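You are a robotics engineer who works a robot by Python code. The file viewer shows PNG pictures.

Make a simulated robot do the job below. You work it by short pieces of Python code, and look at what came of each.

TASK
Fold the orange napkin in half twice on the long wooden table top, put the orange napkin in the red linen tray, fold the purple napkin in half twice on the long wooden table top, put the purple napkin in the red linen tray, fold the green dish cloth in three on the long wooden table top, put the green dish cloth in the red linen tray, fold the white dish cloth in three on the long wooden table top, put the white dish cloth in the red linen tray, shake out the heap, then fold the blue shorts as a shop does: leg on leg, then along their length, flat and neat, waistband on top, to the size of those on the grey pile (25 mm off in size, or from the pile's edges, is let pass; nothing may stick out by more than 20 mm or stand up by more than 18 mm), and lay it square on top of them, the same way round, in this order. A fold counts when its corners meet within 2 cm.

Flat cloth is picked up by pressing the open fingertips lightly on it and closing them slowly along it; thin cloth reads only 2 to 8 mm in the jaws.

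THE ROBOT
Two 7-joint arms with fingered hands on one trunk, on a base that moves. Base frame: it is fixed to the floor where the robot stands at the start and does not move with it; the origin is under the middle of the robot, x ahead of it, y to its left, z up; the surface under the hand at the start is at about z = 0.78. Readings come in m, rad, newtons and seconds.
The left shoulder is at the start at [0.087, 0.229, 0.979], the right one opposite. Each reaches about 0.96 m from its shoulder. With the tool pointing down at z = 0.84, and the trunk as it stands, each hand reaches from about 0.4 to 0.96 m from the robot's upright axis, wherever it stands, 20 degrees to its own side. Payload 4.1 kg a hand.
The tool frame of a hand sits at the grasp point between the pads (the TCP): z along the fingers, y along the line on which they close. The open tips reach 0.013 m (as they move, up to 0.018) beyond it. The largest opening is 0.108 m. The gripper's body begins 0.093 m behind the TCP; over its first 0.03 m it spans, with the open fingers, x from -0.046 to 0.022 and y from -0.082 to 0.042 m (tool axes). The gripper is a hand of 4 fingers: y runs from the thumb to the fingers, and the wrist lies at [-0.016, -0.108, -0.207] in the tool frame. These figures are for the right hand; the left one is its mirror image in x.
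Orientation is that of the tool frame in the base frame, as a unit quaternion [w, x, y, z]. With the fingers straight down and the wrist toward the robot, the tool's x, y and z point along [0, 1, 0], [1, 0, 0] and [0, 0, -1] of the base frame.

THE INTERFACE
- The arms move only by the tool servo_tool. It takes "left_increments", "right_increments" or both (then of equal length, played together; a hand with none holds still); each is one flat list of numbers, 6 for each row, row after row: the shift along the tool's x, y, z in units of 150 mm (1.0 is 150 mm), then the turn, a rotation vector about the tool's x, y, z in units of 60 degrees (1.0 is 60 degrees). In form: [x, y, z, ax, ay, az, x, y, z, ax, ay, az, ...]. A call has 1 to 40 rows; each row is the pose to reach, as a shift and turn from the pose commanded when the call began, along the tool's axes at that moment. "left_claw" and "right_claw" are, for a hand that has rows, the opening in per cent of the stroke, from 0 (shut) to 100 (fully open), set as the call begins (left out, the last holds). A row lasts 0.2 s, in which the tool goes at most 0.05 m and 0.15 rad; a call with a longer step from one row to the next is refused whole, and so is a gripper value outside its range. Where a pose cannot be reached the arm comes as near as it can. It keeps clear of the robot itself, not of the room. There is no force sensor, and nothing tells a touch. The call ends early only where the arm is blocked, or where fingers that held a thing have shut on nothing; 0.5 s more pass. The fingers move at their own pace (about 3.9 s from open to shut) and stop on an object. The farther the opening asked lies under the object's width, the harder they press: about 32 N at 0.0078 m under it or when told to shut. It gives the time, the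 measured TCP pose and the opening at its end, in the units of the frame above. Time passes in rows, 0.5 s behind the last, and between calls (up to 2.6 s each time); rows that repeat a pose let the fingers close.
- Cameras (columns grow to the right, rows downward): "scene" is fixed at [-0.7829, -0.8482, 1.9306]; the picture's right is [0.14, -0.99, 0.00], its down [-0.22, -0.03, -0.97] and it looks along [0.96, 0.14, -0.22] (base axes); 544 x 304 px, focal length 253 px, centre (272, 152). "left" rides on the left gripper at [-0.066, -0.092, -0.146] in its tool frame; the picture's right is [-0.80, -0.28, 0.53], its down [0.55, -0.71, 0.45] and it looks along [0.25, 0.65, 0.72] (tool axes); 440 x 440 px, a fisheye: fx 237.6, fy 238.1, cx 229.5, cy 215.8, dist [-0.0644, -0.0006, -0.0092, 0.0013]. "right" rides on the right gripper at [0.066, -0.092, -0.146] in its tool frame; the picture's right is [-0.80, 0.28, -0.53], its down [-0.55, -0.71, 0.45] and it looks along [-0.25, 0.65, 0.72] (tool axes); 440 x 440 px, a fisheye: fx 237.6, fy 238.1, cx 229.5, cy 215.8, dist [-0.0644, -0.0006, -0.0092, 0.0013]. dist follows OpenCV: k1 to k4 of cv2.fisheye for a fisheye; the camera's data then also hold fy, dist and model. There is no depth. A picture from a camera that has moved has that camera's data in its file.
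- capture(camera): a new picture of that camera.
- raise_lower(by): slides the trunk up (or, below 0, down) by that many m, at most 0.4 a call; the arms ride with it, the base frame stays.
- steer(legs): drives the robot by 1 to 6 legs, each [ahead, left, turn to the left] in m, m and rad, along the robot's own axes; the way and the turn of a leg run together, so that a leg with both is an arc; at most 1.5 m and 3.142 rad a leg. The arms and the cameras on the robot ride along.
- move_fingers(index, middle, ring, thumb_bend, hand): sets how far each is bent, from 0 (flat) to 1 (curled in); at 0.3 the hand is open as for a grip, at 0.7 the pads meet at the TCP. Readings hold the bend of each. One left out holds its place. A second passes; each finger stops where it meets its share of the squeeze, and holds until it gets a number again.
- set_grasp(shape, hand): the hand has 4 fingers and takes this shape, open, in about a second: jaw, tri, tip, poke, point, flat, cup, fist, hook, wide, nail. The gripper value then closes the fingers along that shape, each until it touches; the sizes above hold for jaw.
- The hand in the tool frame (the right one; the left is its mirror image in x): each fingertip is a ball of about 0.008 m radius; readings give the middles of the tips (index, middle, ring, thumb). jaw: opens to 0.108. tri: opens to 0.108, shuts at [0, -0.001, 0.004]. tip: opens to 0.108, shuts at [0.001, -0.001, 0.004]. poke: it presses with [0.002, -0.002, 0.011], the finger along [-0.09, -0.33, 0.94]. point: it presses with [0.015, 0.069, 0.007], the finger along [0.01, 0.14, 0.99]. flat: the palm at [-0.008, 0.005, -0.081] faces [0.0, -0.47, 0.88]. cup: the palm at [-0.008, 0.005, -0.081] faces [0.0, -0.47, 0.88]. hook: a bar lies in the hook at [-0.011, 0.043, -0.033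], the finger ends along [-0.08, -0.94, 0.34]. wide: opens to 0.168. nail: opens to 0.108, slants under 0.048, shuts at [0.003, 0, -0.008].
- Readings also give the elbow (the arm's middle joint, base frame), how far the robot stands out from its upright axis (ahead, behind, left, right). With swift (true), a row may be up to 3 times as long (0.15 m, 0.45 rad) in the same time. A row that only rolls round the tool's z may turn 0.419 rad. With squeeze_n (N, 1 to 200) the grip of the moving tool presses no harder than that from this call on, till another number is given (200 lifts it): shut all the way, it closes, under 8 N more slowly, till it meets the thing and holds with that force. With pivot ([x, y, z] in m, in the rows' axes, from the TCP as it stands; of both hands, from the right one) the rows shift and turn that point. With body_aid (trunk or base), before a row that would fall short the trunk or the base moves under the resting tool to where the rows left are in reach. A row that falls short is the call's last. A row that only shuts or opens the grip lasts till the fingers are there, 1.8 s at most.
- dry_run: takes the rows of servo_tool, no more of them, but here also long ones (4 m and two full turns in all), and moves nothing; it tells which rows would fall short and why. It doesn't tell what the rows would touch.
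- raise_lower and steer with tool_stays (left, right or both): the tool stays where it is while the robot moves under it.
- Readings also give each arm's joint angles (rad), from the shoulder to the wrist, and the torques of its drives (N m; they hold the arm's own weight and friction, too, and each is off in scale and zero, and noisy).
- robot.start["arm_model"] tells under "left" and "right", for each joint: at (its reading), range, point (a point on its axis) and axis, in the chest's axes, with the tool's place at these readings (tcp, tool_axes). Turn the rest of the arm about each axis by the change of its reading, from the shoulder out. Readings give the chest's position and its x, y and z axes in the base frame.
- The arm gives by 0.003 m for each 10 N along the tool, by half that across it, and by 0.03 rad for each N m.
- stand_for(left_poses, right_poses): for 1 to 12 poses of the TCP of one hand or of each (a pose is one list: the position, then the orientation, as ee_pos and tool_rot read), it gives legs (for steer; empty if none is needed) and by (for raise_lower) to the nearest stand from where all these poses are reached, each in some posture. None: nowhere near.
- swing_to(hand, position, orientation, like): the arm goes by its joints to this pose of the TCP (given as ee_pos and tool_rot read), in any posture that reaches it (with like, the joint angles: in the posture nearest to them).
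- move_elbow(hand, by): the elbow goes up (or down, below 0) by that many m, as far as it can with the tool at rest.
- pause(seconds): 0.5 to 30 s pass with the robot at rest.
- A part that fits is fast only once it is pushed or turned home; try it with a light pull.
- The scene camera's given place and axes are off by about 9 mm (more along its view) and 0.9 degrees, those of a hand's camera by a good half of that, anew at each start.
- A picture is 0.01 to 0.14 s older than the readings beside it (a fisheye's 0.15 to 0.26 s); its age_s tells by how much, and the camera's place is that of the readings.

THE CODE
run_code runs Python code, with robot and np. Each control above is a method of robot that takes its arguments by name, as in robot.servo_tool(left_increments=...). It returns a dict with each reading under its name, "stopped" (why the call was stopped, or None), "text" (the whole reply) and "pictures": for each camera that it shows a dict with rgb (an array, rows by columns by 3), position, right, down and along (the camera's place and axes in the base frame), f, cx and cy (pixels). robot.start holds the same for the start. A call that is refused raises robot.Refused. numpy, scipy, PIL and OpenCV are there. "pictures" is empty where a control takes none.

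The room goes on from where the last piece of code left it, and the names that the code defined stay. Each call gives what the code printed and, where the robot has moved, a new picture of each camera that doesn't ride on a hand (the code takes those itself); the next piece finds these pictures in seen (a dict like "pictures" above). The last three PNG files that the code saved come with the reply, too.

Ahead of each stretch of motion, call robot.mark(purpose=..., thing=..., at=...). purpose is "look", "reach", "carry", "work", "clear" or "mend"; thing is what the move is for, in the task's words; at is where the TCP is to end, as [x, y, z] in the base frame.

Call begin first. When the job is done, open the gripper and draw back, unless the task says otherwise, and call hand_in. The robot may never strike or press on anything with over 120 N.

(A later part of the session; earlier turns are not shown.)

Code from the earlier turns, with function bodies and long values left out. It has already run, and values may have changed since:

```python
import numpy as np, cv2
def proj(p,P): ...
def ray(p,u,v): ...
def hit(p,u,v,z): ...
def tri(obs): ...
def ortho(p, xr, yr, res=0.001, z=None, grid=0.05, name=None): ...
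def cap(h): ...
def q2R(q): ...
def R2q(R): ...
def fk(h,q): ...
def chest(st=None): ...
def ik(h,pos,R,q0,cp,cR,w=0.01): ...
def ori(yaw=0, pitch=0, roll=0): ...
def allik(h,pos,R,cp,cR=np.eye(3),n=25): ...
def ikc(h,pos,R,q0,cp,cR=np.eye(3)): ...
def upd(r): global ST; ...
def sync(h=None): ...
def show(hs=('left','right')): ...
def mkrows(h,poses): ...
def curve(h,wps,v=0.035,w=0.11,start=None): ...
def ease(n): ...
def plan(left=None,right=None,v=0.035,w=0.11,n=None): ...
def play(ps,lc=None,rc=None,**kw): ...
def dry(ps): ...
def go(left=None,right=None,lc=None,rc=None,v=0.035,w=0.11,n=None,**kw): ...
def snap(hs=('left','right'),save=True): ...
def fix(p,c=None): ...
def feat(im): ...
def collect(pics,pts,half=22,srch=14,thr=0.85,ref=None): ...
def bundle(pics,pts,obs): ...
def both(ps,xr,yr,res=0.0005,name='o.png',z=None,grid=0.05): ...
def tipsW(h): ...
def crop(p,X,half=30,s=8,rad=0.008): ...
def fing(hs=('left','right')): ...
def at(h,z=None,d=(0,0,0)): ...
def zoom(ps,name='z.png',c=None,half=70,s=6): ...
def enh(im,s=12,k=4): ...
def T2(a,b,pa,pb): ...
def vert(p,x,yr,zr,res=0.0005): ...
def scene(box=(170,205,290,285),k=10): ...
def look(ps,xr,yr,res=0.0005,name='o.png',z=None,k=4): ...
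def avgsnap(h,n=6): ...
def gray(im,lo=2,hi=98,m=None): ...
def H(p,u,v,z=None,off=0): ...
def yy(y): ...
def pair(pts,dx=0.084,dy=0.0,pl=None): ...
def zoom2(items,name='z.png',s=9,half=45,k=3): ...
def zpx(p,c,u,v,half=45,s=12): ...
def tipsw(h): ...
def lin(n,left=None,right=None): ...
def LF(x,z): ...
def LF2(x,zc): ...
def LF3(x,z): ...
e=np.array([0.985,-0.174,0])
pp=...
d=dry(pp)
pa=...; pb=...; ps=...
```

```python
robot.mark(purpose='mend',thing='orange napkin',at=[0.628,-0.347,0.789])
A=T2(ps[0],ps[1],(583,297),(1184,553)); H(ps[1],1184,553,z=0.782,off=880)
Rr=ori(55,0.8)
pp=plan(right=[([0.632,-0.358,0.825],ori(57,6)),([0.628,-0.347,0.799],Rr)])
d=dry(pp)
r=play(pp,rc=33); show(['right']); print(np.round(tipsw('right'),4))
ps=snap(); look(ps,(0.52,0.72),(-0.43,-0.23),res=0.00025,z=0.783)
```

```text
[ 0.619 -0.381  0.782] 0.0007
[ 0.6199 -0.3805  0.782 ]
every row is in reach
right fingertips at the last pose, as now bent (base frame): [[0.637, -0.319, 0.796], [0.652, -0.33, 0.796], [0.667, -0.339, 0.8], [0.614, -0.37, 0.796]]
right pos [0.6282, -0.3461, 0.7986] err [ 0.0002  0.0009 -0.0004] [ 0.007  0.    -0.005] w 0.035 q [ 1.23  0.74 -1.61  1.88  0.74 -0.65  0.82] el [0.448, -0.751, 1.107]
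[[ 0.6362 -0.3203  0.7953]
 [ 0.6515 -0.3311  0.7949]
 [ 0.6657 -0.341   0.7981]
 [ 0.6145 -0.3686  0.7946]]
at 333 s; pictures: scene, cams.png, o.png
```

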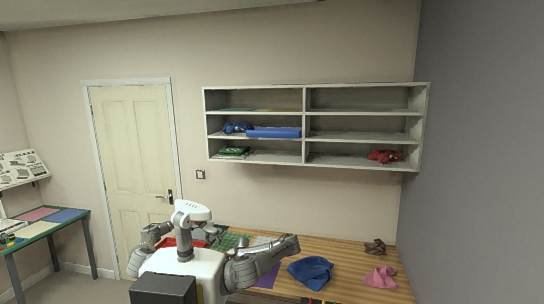

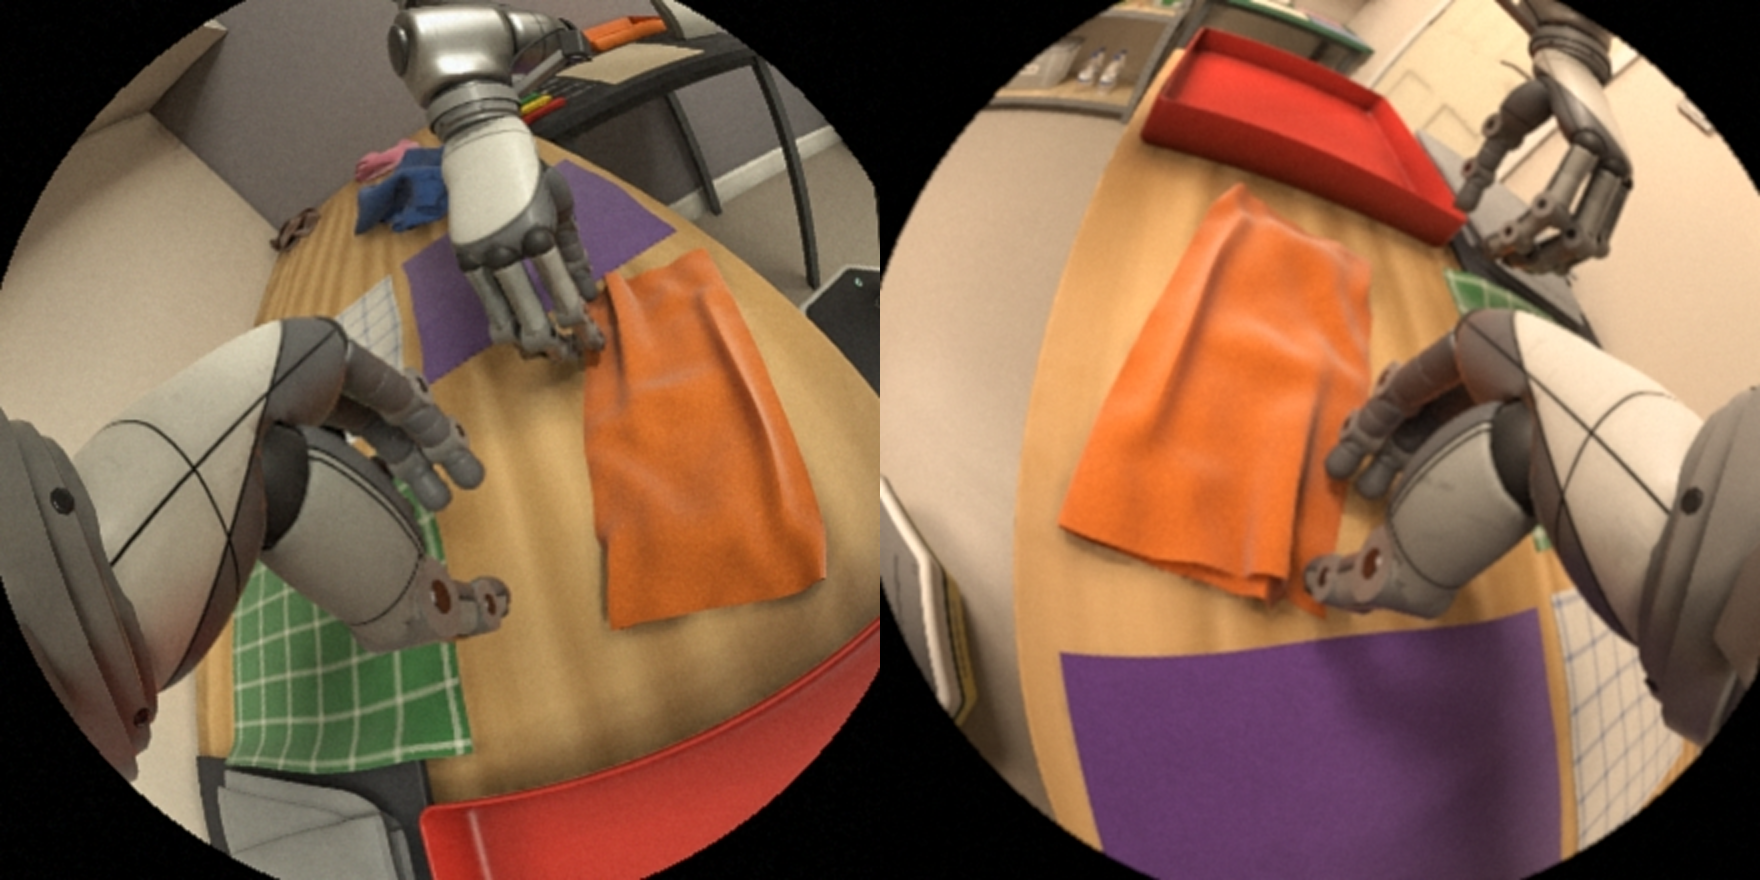

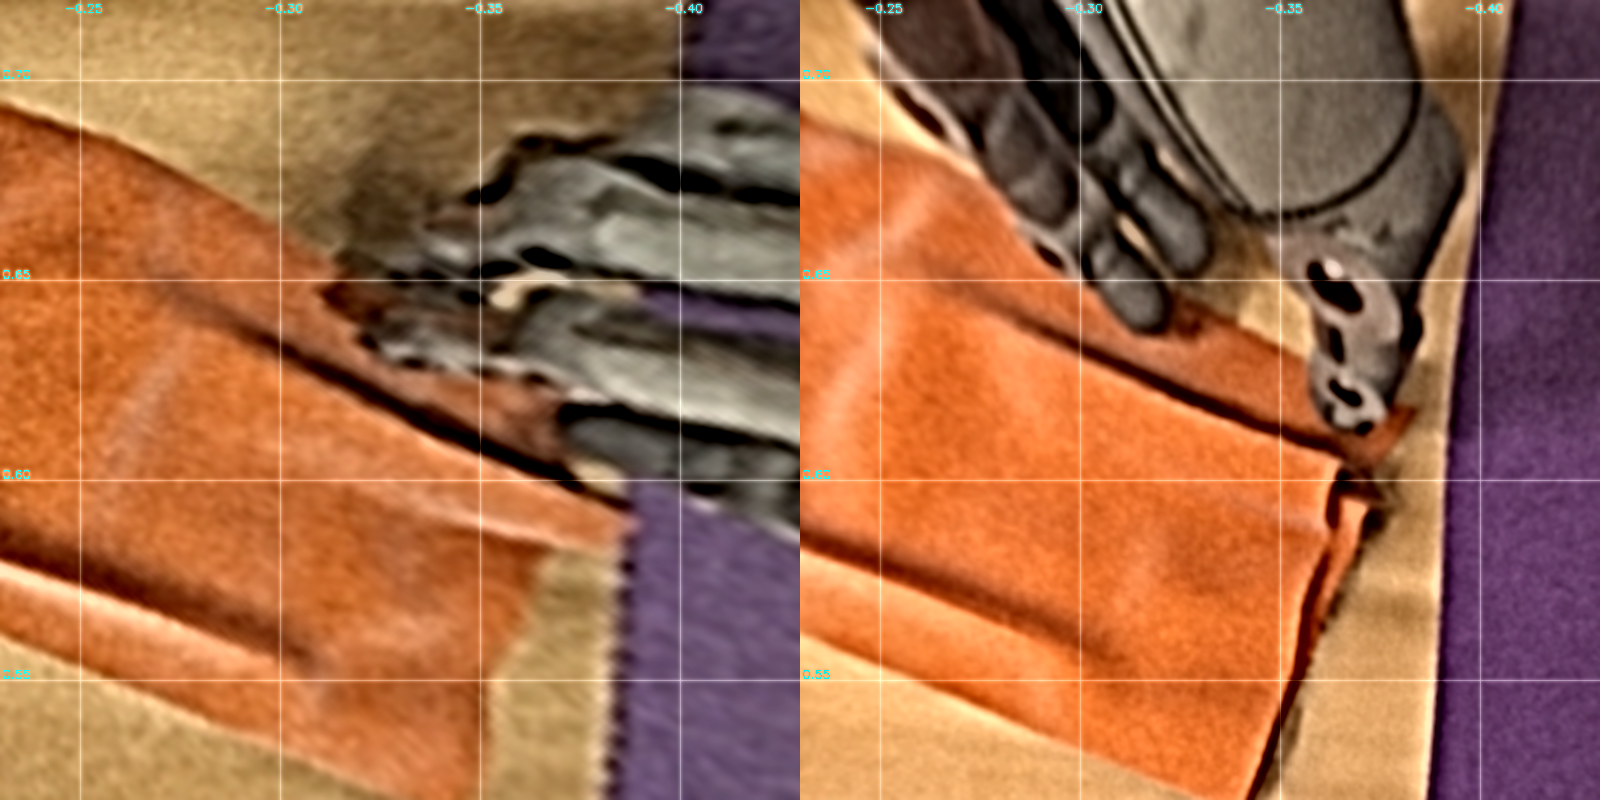

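```python
r=go(right=[at('right',0.7885,(-0.001,0.0005,0))],n=2)
r=go(right=[at('right')],rc=0,n=7,squeeze_n=20); fing(['right'])
r=go(right=[at('right',0.815,(-0.003,0.002,0)),([0.59,-0.325,0.86],ori(58,2))],v=0.018); show(['right'])
ps=snap()
```

```text
right w 0.0 bend [0.71, 0.73, 0.72, 0.67] tips [[0.0088, -0.0014, 0.0029], [-0.0093, -0.0025, 0.0021], [-0.0278, 0.0004, 0.0012], [0.002, -0.0073, 0.0005]] tq [21.57, 4.17, 6.96, 6.19, -0.82, 0.12, -0.1]
right pos [0.5903, -0.3243, 0.8603] err [0.0003 0.0007 0.0003] [ 0.005  0.    -0.005] w 0.0034 q [ 1.31  0.78 -1.58  2.05  0.77 -0.73  0.87] el [0.453, -0.754, 1.142]
at 339 s; pictures: scene, cams.png
```

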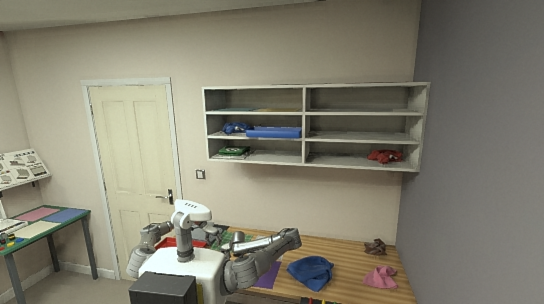

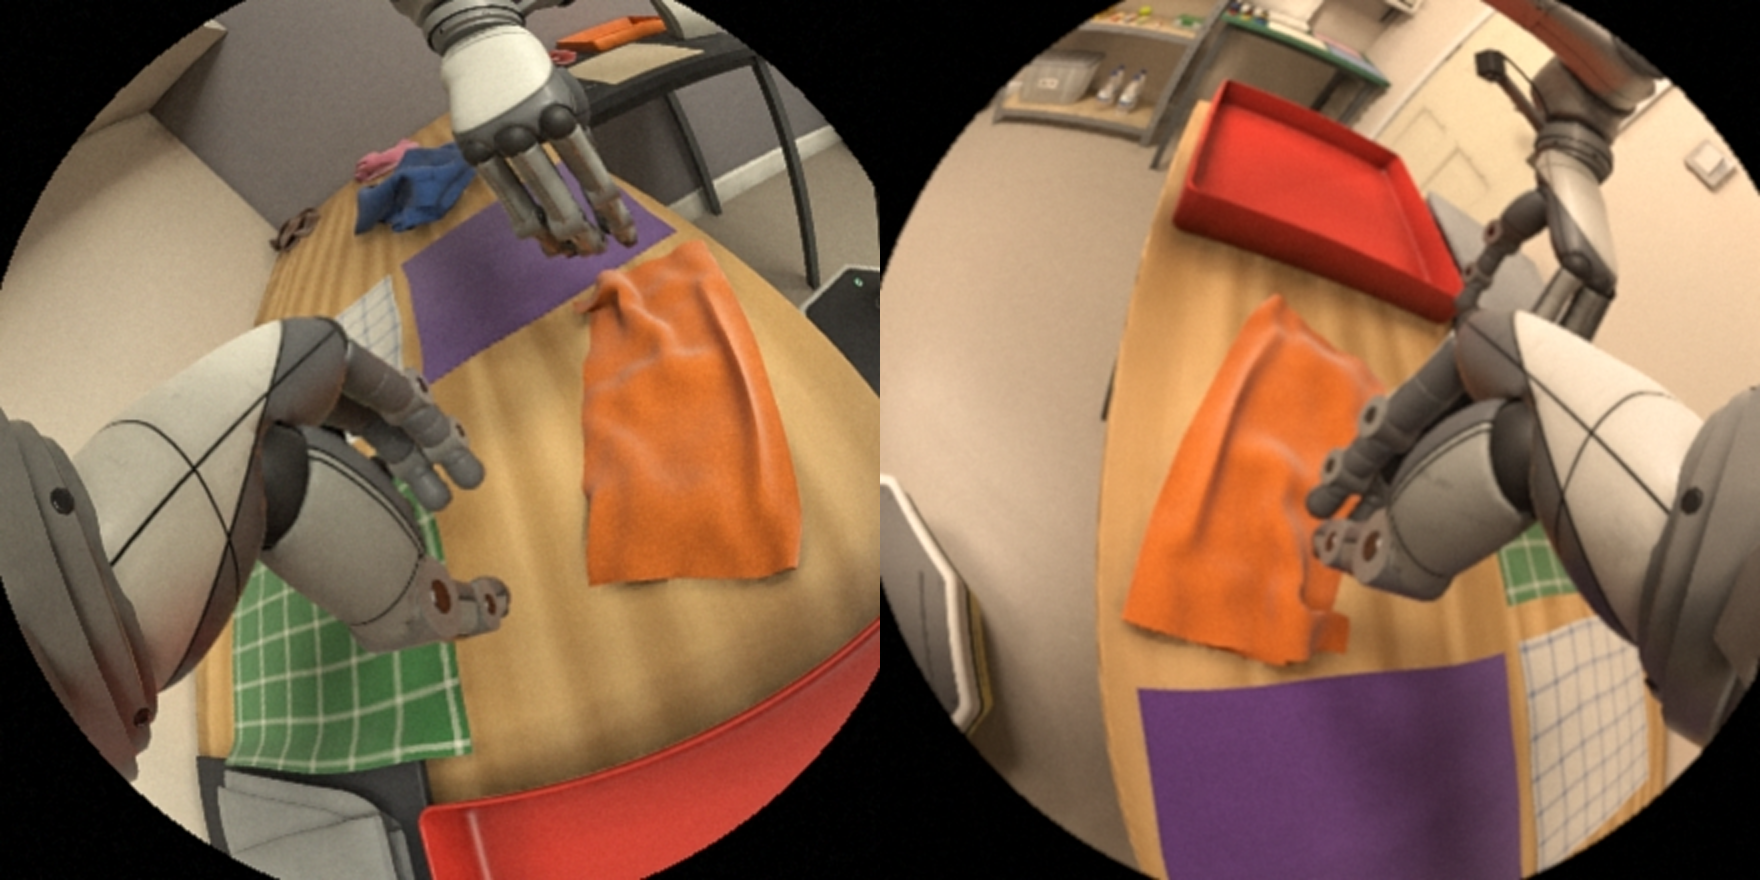

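```python
pa=avgsnap('left'); pb=avgsnap('right'); look([pa,pb],(0.48,0.76),(-0.43,-0.09),res=0.0004,z=0.784)
zoom2([(pa,(0.60,-0.36,0.79)),(pb,(0.60,-0.36,0.79))],half=36,s=11)
```

```text
at 339 s; pictures: o.png, z.png
```

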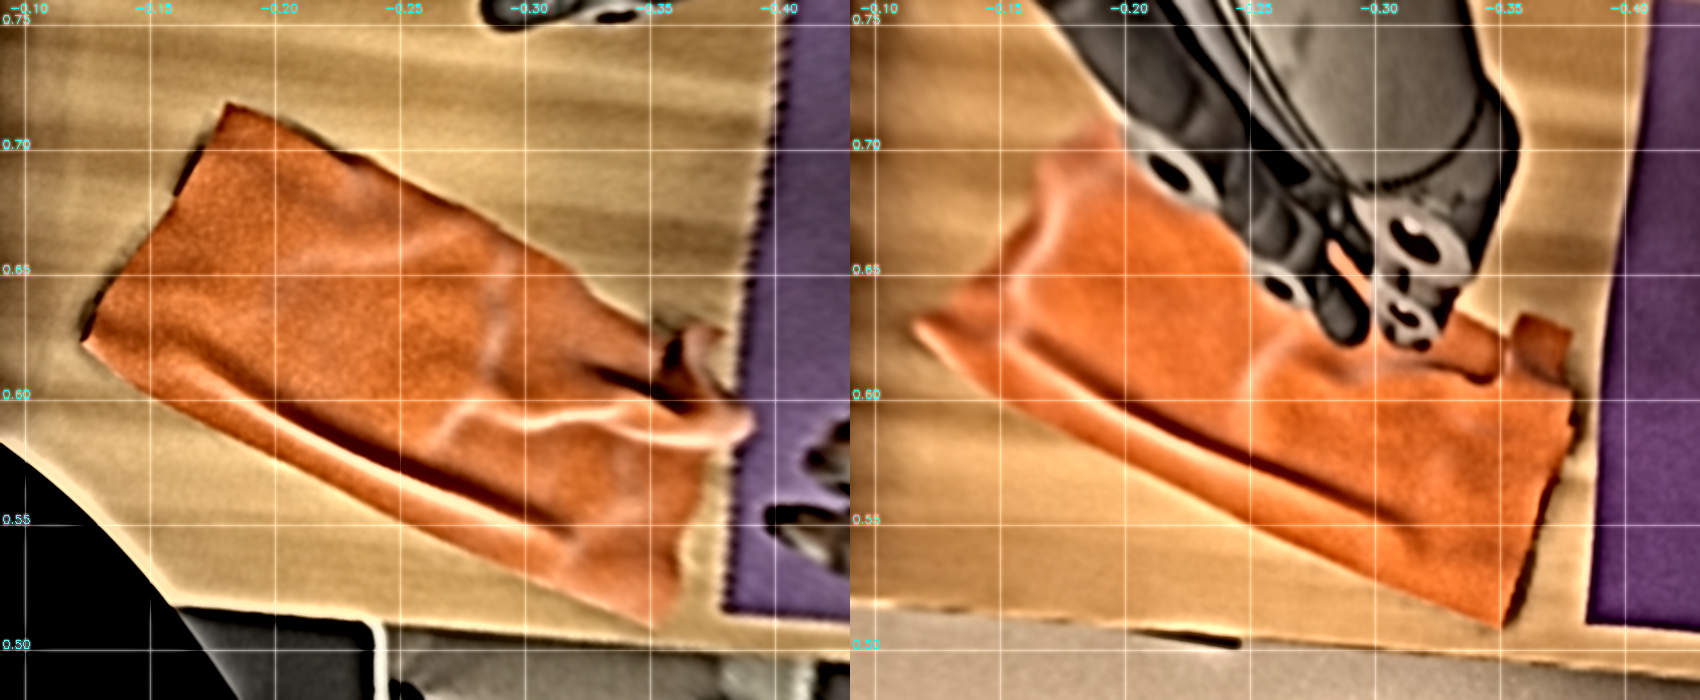

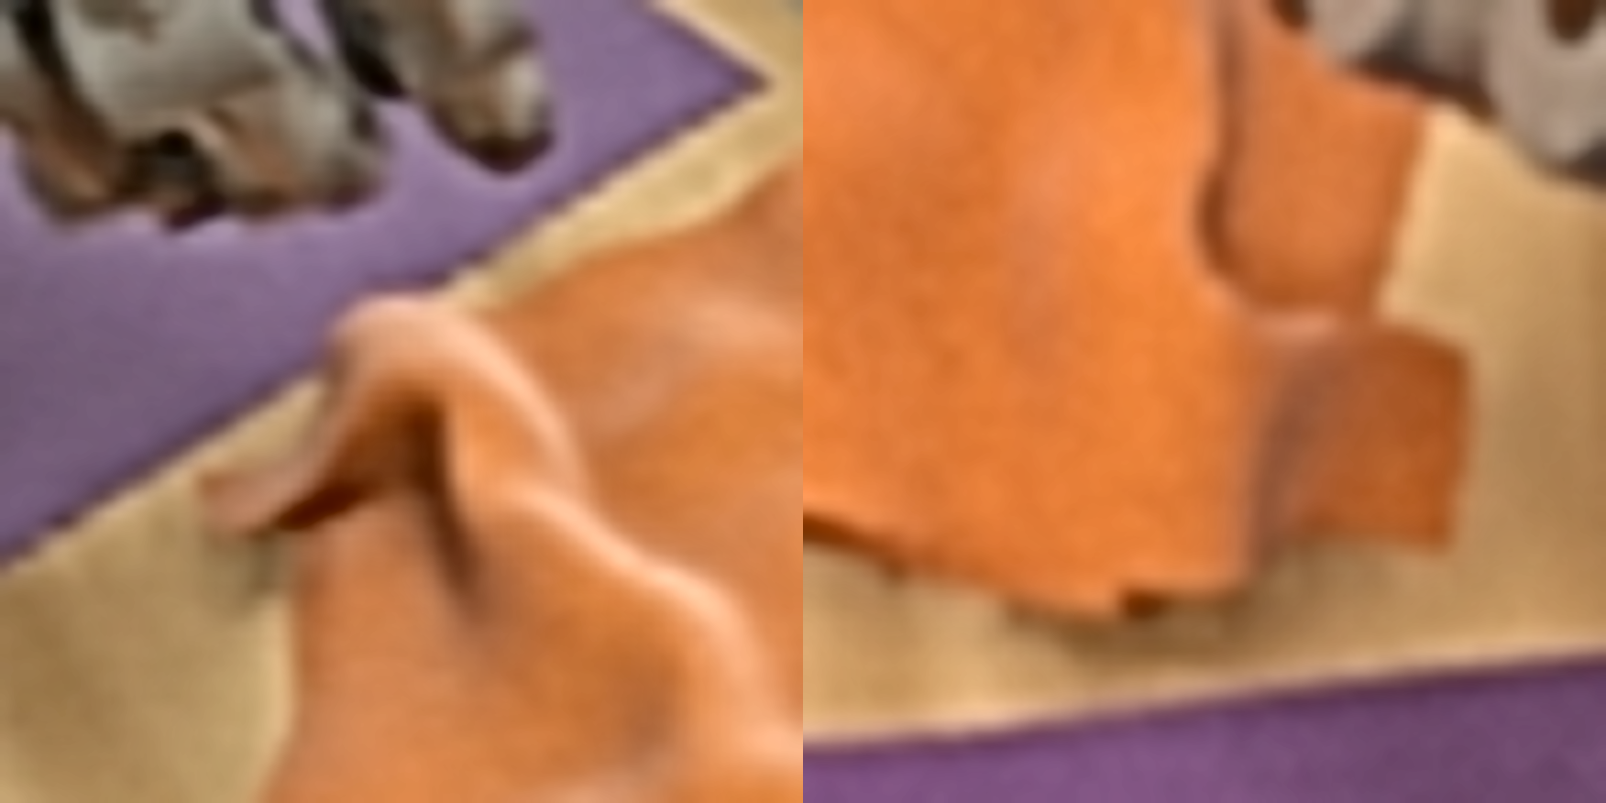

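```python
def Z2(items,uvs,half=36,s=11):
    # triangulate from zoom2 pixels
    obs=[]
    for i,((p,c),(u_,v_)) in enumerate(zip(items,uvs)):
        c0=proj(fix(p),np.array(c)); W=(2*half+1)*s
        obs.append((fix(p),c0[0]+((u_-i*W)+0.5)/s-0.5-half,c0[1]+(v_+0.5)/s-0.5-half))
    X,e_=tri(obs); print(np.round(X,4),np.round(e_,4)); return X
it=[(pa,(0.60,-0.36,0.79)),(pb,(0.60,-0.36,0.79))]
Z2(it,[(200,487),(1447,548)]); Z2(it,[(215,528),(1467,355)]); Z2(it,[(385,297),(1240,585)]); Z2(it,[(405,385),(1260,320)]); Z2(it,[(435,303),(1120,585)])
for uv in [(1115,613),(1160,603)]:
    c0=proj(fix(pb),np.array(it[1][1])); 
    for z in (0.783,0.79,0.797): print(uv,np.round(hit(fix(pb),c0[0]+(uv[0]-803+0.5)/11-0.5-36,c0[1]+(uv[1]+0.5)/11-0.5-36,z),4))
```

```text
[ 0.6281 -0.3788  0.783 ] [0.0001 0.0001]
[ 0.6316 -0.3596  0.7902] [0.001 0.001]
[ 0.5932 -0.3767  0.7961] [0.0033 0.0033]
[ 0.6015 -0.353   0.7986] [0.0013 0.0013]
[ 0.5858 -0.3757  0.7897] [0.0019 0.0019]
(1115, 613) [ 0.5898 -0.3794  0.783 ]
(1115, 613) [ 0.5863 -0.3793  0.79  ]
(1115, 613) [ 0.5829 -0.3792  0.797 ]
(1160, 603) [ 0.5947 -0.3791  0.783 ]
(1160, 603) [ 0.5911 -0.379   0.79  ]
(1160, 603) [ 0.5875 -0.3789  0.797 ]
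at 339 s; pictures: none, as the robot has not moved
```

```python
robot.mark(purpose='mend',thing='orange napkin',at=[0.619,-0.361,0.789])
pp=plan(right=[([0.604,-0.352,0.845],ori(20,0)),([0.609,-0.361,0.812],ori(0,-1.5)),([0.619,-0.361,0.7885],ori(0,-1.5))],v=0.02)
d=dry(pp)
r=play(pp,rc=30); show(['right']); print(np.round(tipsw('right'),4))
ps=snap()
```

```text
every row is in reach
right fingertips at the last pose, as now bent (base frame): [[0.621, -0.351, 0.785], [0.621, -0.37, 0.786], [0.623, -0.388, 0.787], [0.609, -0.359, 0.788]]
right pos [0.6189, -0.3598, 0.7931] err [-0.0001  0.0012  0.0046] [ 0.006 -0.001 -0.003] w 0.0299 q [ 1.1   0.58 -1.49  1.94  0.49 -1.44  1.73] el [0.446, -0.709, 1.044]
[[ 0.6425 -0.3509  0.7889]
 [ 0.6411 -0.3698  0.7884]
 [ 0.643  -0.3879  0.7916]
 [ 0.5938 -0.3613  0.7895]]
at 342 s; pictures: scene, cams.png
```

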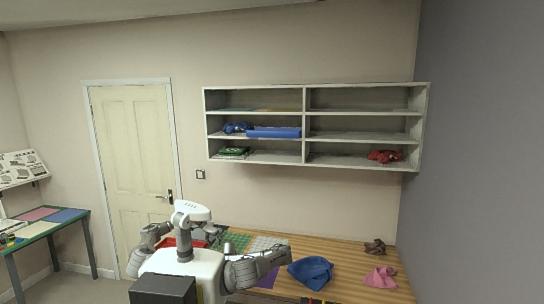

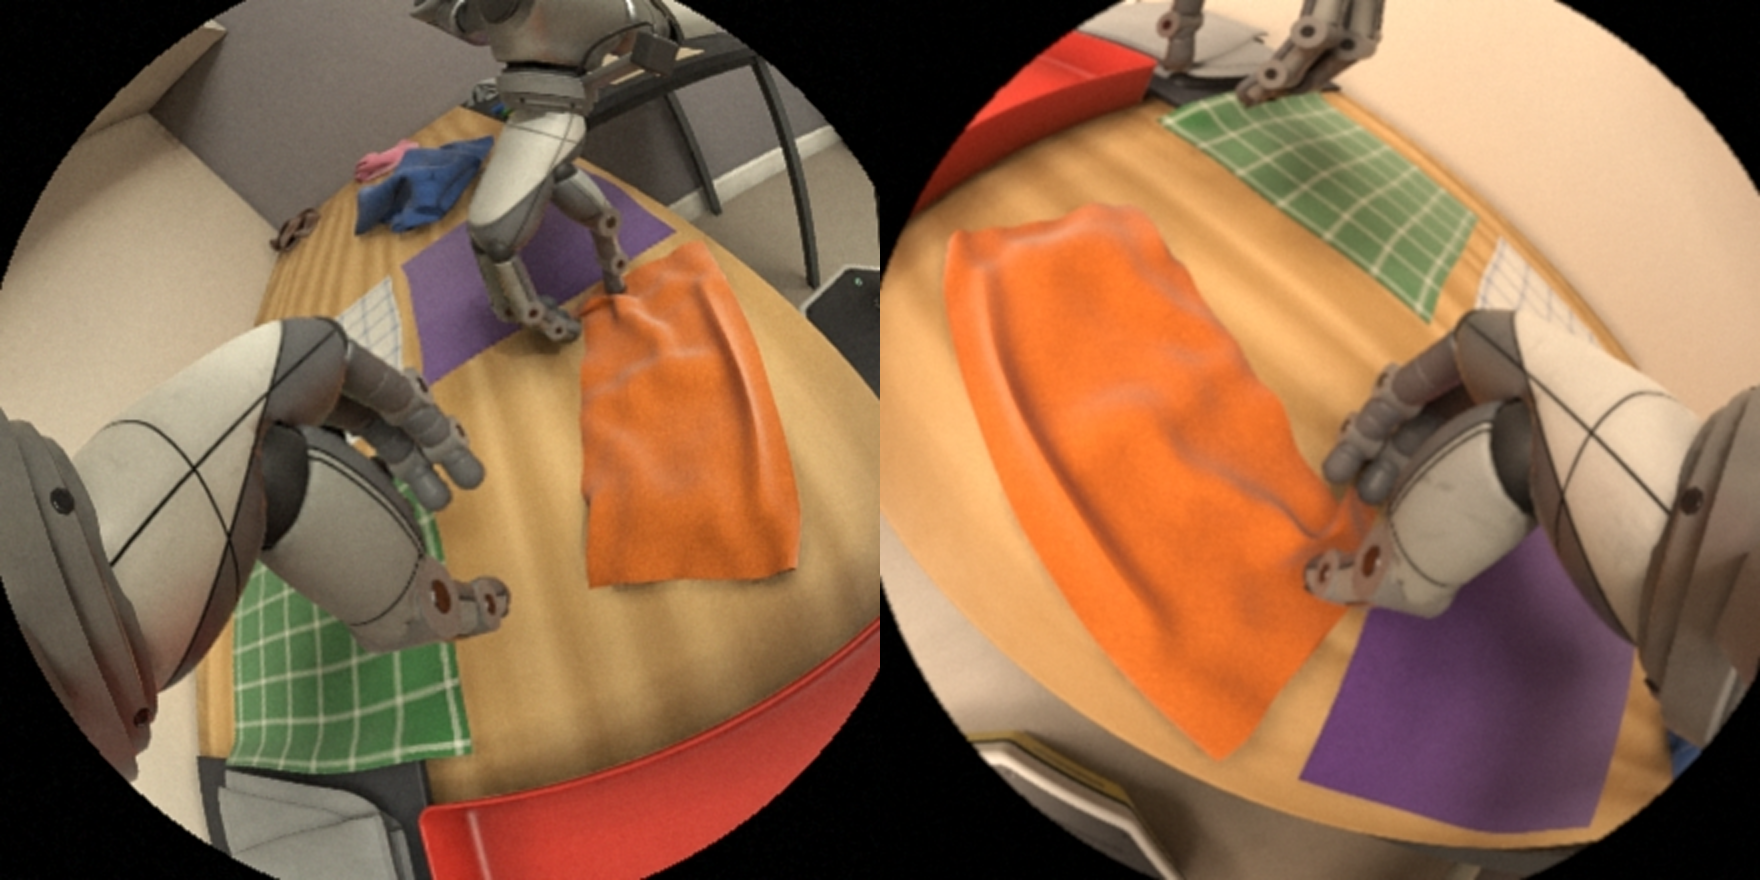

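```python
r=go(right=[at('right')],rc=0,n=7,squeeze_n=20); fing(['right'])
r=go(right=[at('right',0.81,(0.002,0.002,0)),([0.63,-0.345,0.845],ori(0,0))],v=0.018); show(['right']); fing(['right'])
ps=snap()
```

```text
right w 0.0 bend [0.71, 0.72, 0.72, 0.64] tips [[0.0067, 0.0006, 0.0026], [-0.0091, -0.0001, 0.0034], [-0.0288, 0.0, 0.0001], [0.0006, -0.0143, 0.0027]] tq [19.84, 3.87, 6.74, 5.88, -0.77, 0.06, -0.12]
right pos [0.6303, -0.344, 0.8448] err [ 0.0003  0.001  -0.0002] [ 0.007  0.001 -0.006] w 0.0 q [ 1.18  0.57 -1.44  1.97  0.56 -1.5   1.72] el [0.46, -0.698, 1.072]
right w 0.0 bend [0.71, 0.71, 0.72, 0.66] tips [[0.0082, 0.0, 0.0038], [-0.0094, 0.0006, 0.0039], [-0.0288, 0.0, 0.0001], [0.0006, -0.0143, 0.0027]] tq [25.15, 3.71, 10.63, 6.46, -2.4, -0.12, -0.06]
at 347 s; pictures: scene, cams.png
```

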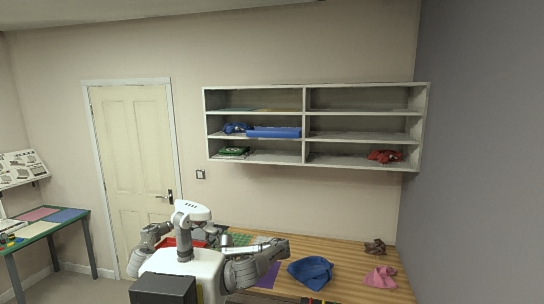

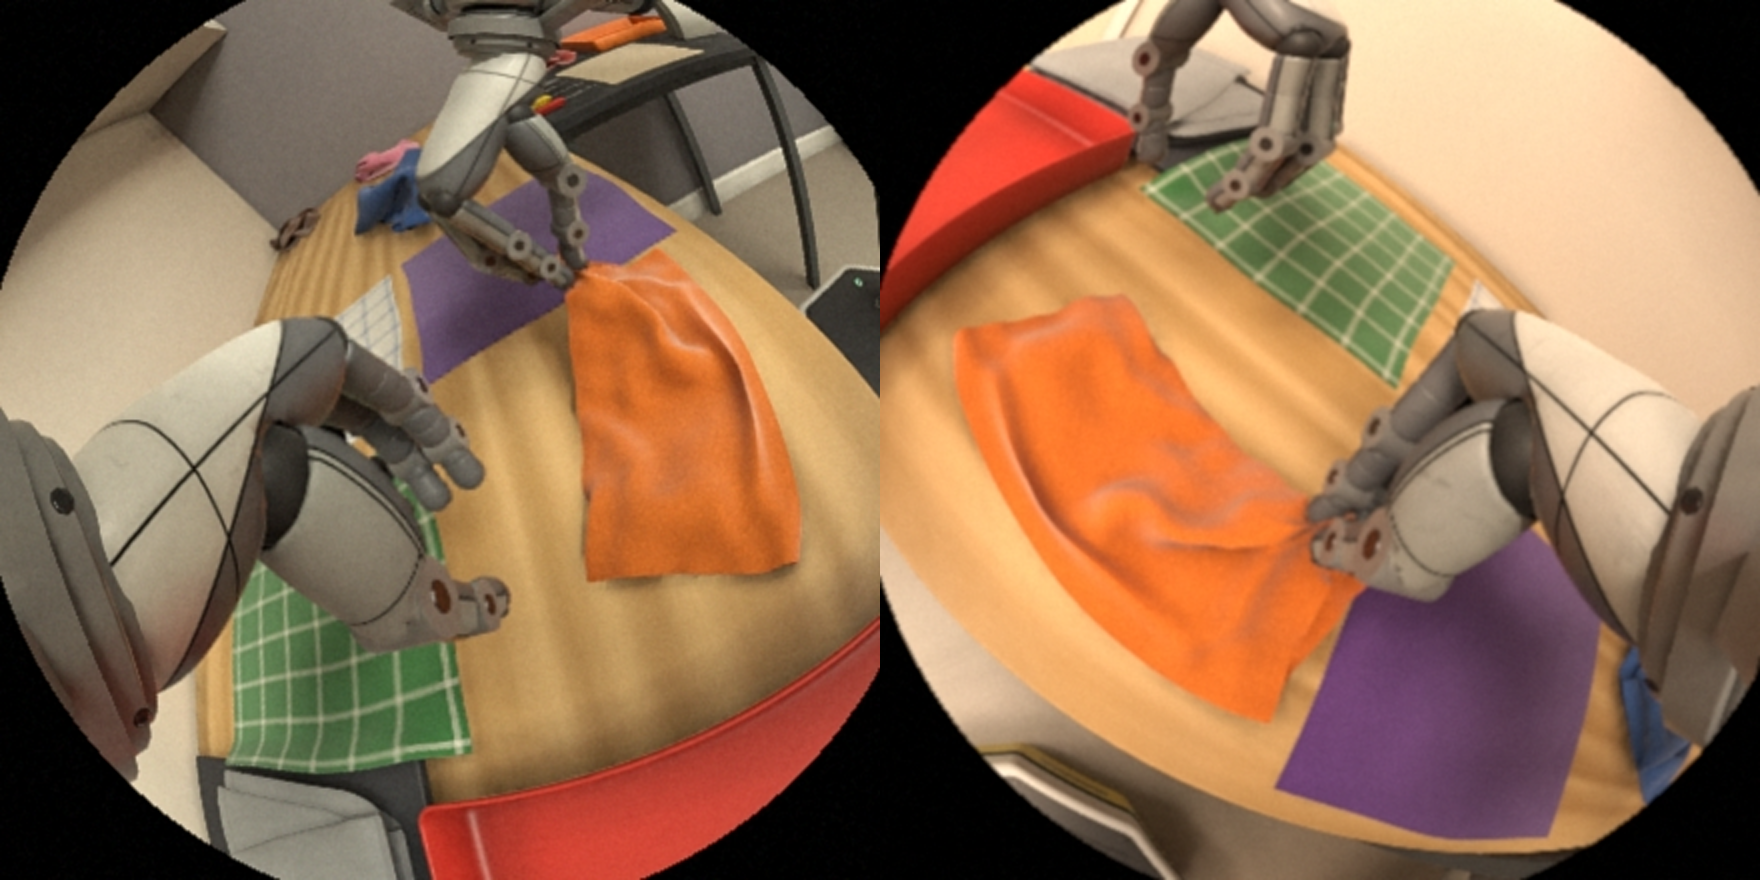

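```python
r=go(right=[([0.60,-0.34,0.875],ori(0,0)),([0.565,-0.335,0.89],ori(0,0))],v=0.02); show(['right'])
ps=snap()
```

```text
right pos [0.565, -0.3348, 0.8897] err [ 0.      0.0002 -0.0003] [ 0.001 -0.001 -0.006] w 0.0 q [ 1.22  0.57 -1.41  2.19  0.61 -1.71  1.83] el [0.465, -0.692, 1.084]
at 349 s; pictures: scene, cams.png
```

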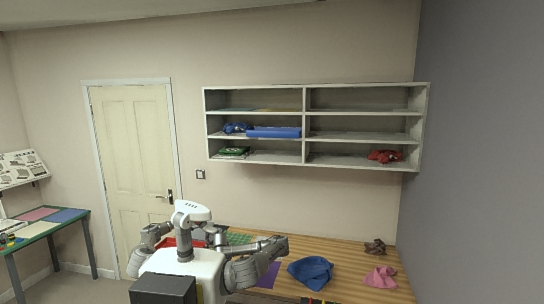

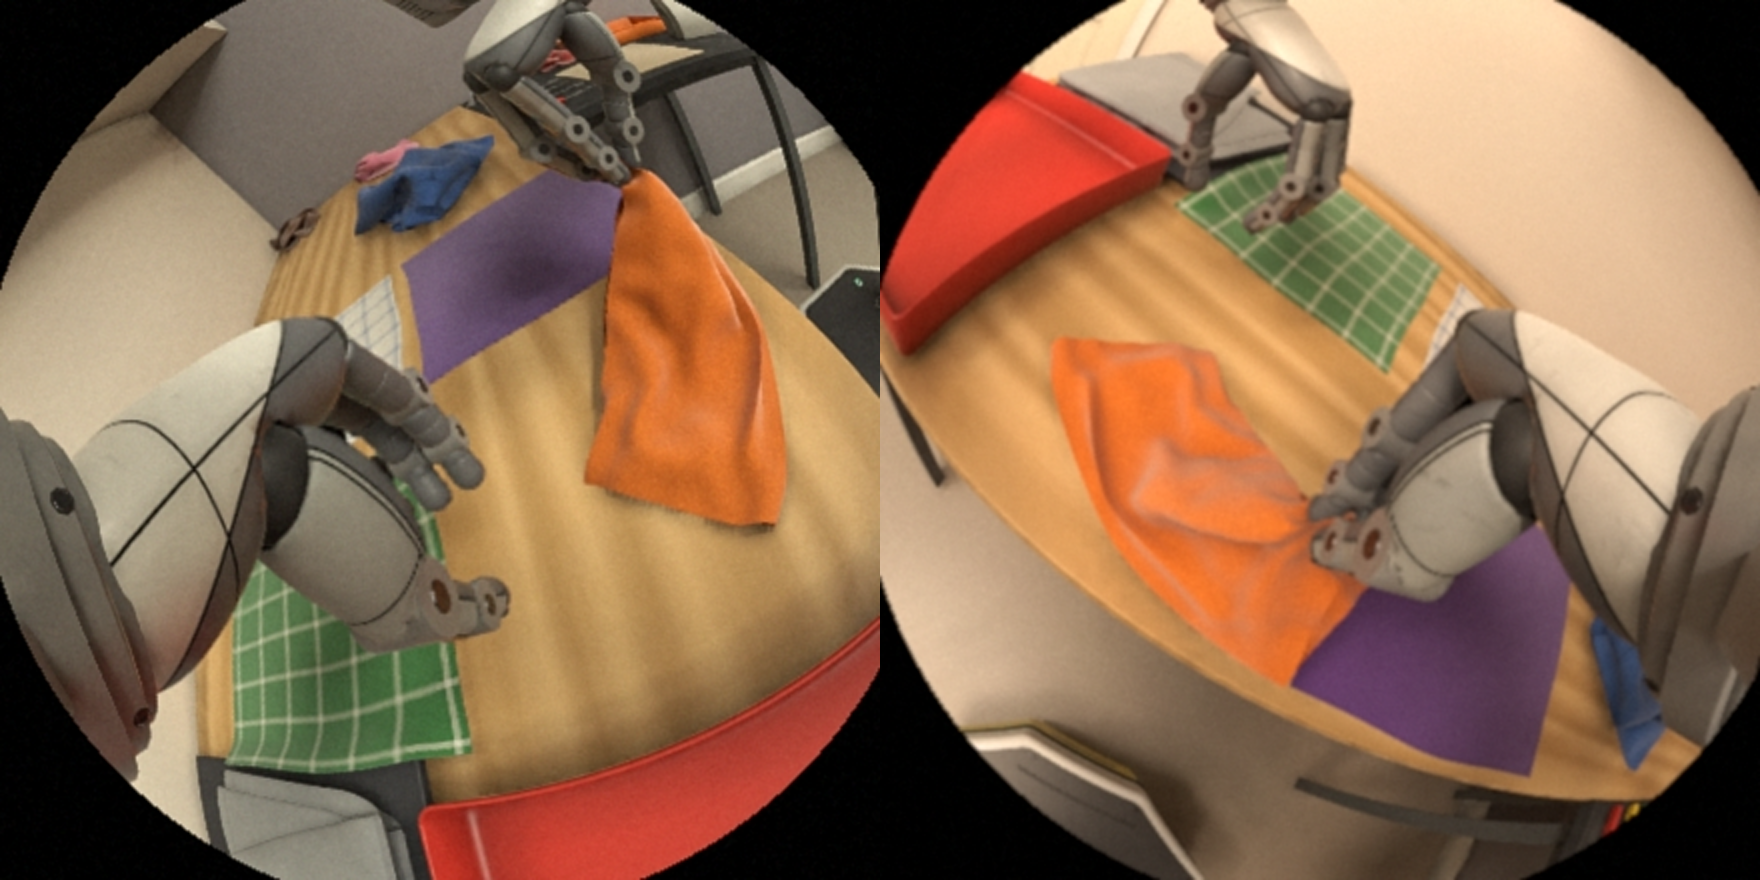

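```python
robot.mark(purpose='mend',thing='orange napkin',at=[0.66,-0.33,1.08])
pp=plan(right=[([0.62,-0.32,0.98],ori(10,5)),([0.66,-0.33,1.08],ori(15,10))],left=[([0.72,-0.14,0.90],ori(-80,15)),([0.715,-0.15,0.90],ori(-80,35))],v=0.03)
d=dry(pp)
r=play(pp); show()
ps=snap(); scene()
```

```text
every row is in reach
left fingertips at the last pose, as now bent (base frame): [[0.712, -0.175, 0.912], [0.729, -0.172, 0.912], [0.747, -0.168, 0.916], [0.713, -0.129, 0.881]]
right fingertips at the last pose, as now bent (base frame): [[0.658, -0.323, 1.076], [0.664, -0.339, 1.077], [0.667, -0.358, 1.08], [0.648, -0.334, 1.075]]
left pos [0.7152, -0.1506, 0.8995] err [ 0.0002 -0.0006 -0.0005] [-0.001  0.003  0.003] w 0.0398 q [ 0.85  0.93 -0.7   1.35  2.35 -1.03 -1.27] el [0.362, 0.144, 1.054]
right pos [0.6597, -0.3304, 1.0795] err [-0.0003 -0.0004 -0.0005] [ 0.006 -0.002 -0.004] w 0.0 q [ 1.47  0.73 -1.19  2.09  0.82 -1.46  1.43] el [0.471, -0.718, 1.204]
at 352 s; pictures: scene, cams.png, s.png
```

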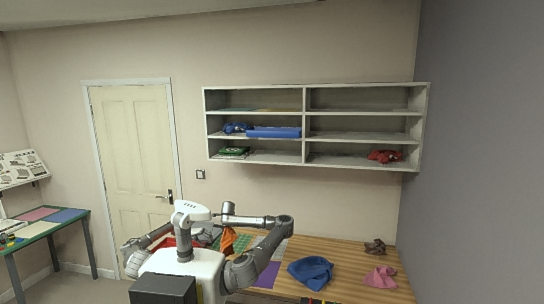

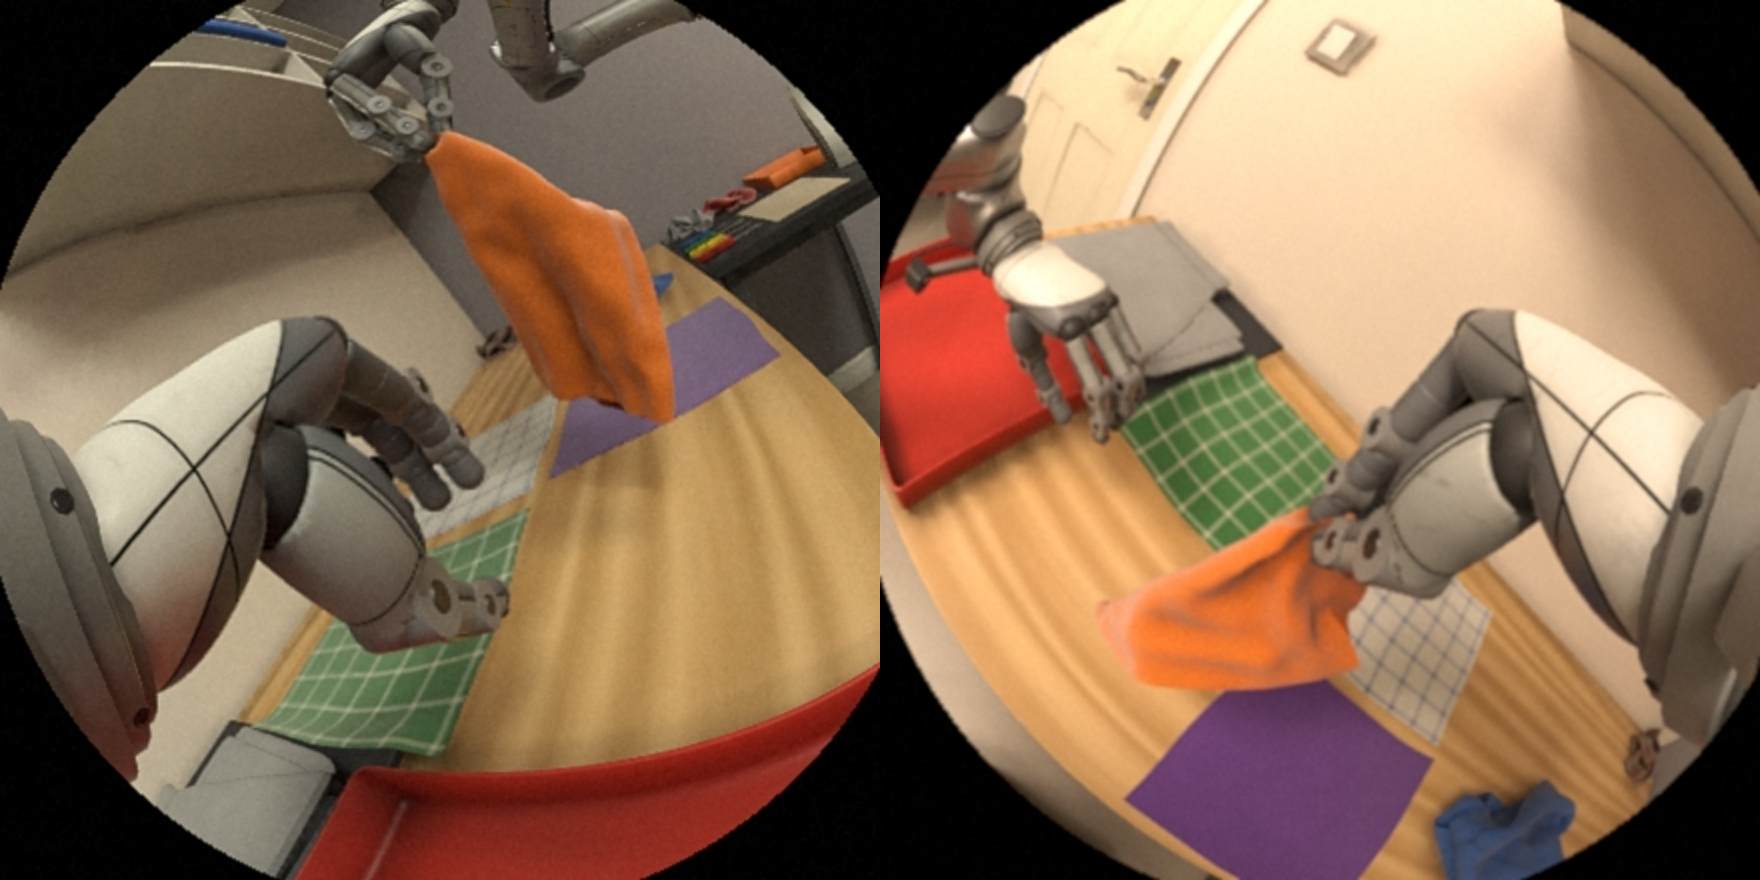

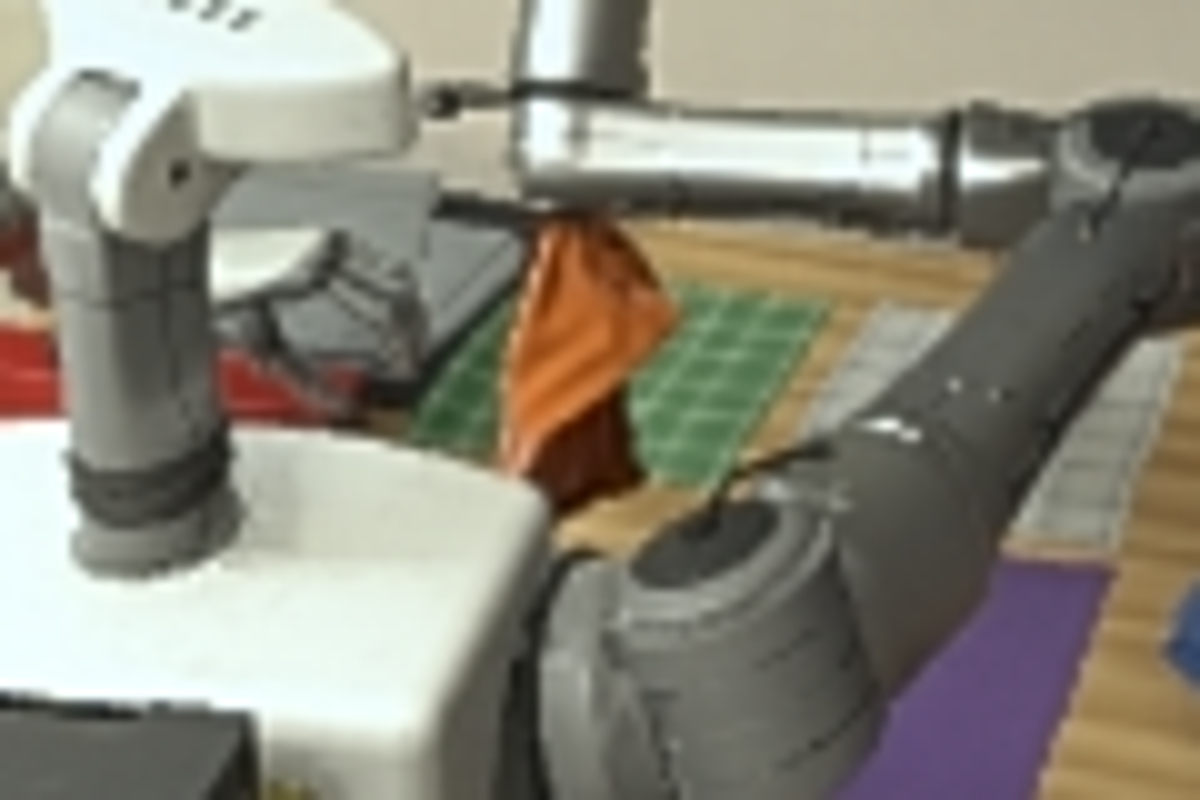

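```python
robot.mark(purpose='mend',thing='orange napkin',at=[0.56,-0.365,0.80])
pp=plan(left=[([0.68,-0.03,0.95],ori(-60,20)),([0.62,0.06,0.97],ori(-50,15))],
        right=[([0.68,-0.27,1.085],ori(45,5)),([0.715,-0.15,1.075],ori(75,3))],v=0.03)
d=dry(pp)
if d['text'].startswith('every'):
    r=play(pp); show()
    ps=snap(); scene()
```

```text
every row is in reach
left fingertips at the last pose, as now bent (base frame): [[0.631, 0.034, 0.973], [0.645, 0.046, 0.973], [0.659, 0.057, 0.977], [0.604, 0.081, 0.96]]
right fingertips at the last pose, as now bent (base frame): [[0.707, -0.148, 1.072], [0.724, -0.152, 1.072], [0.742, -0.158, 1.076], [0.712, -0.163, 1.072]]
left pos [0.6198, 0.0596, 0.9693] err [-0.0002 -0.0004 -0.0007] [-0.003  0.007  0.001] w 0.0398 q [ 0.77  1.63 -0.83  1.88  2.2  -0.65 -0.71] el [0.199, 0.256, 1.219]
right pos [0.7153, -0.1504, 1.0754] err [ 0.0003 -0.0004  0.0004] [ 0.004 -0.002 -0.001] w 0.0 q [ 1.63  0.3  -1.08  1.2   1.61 -1.07 -0.1 ] el [0.492, -0.545, 1.218]
at 357 s; pictures: scene, cams.png, s.png
```

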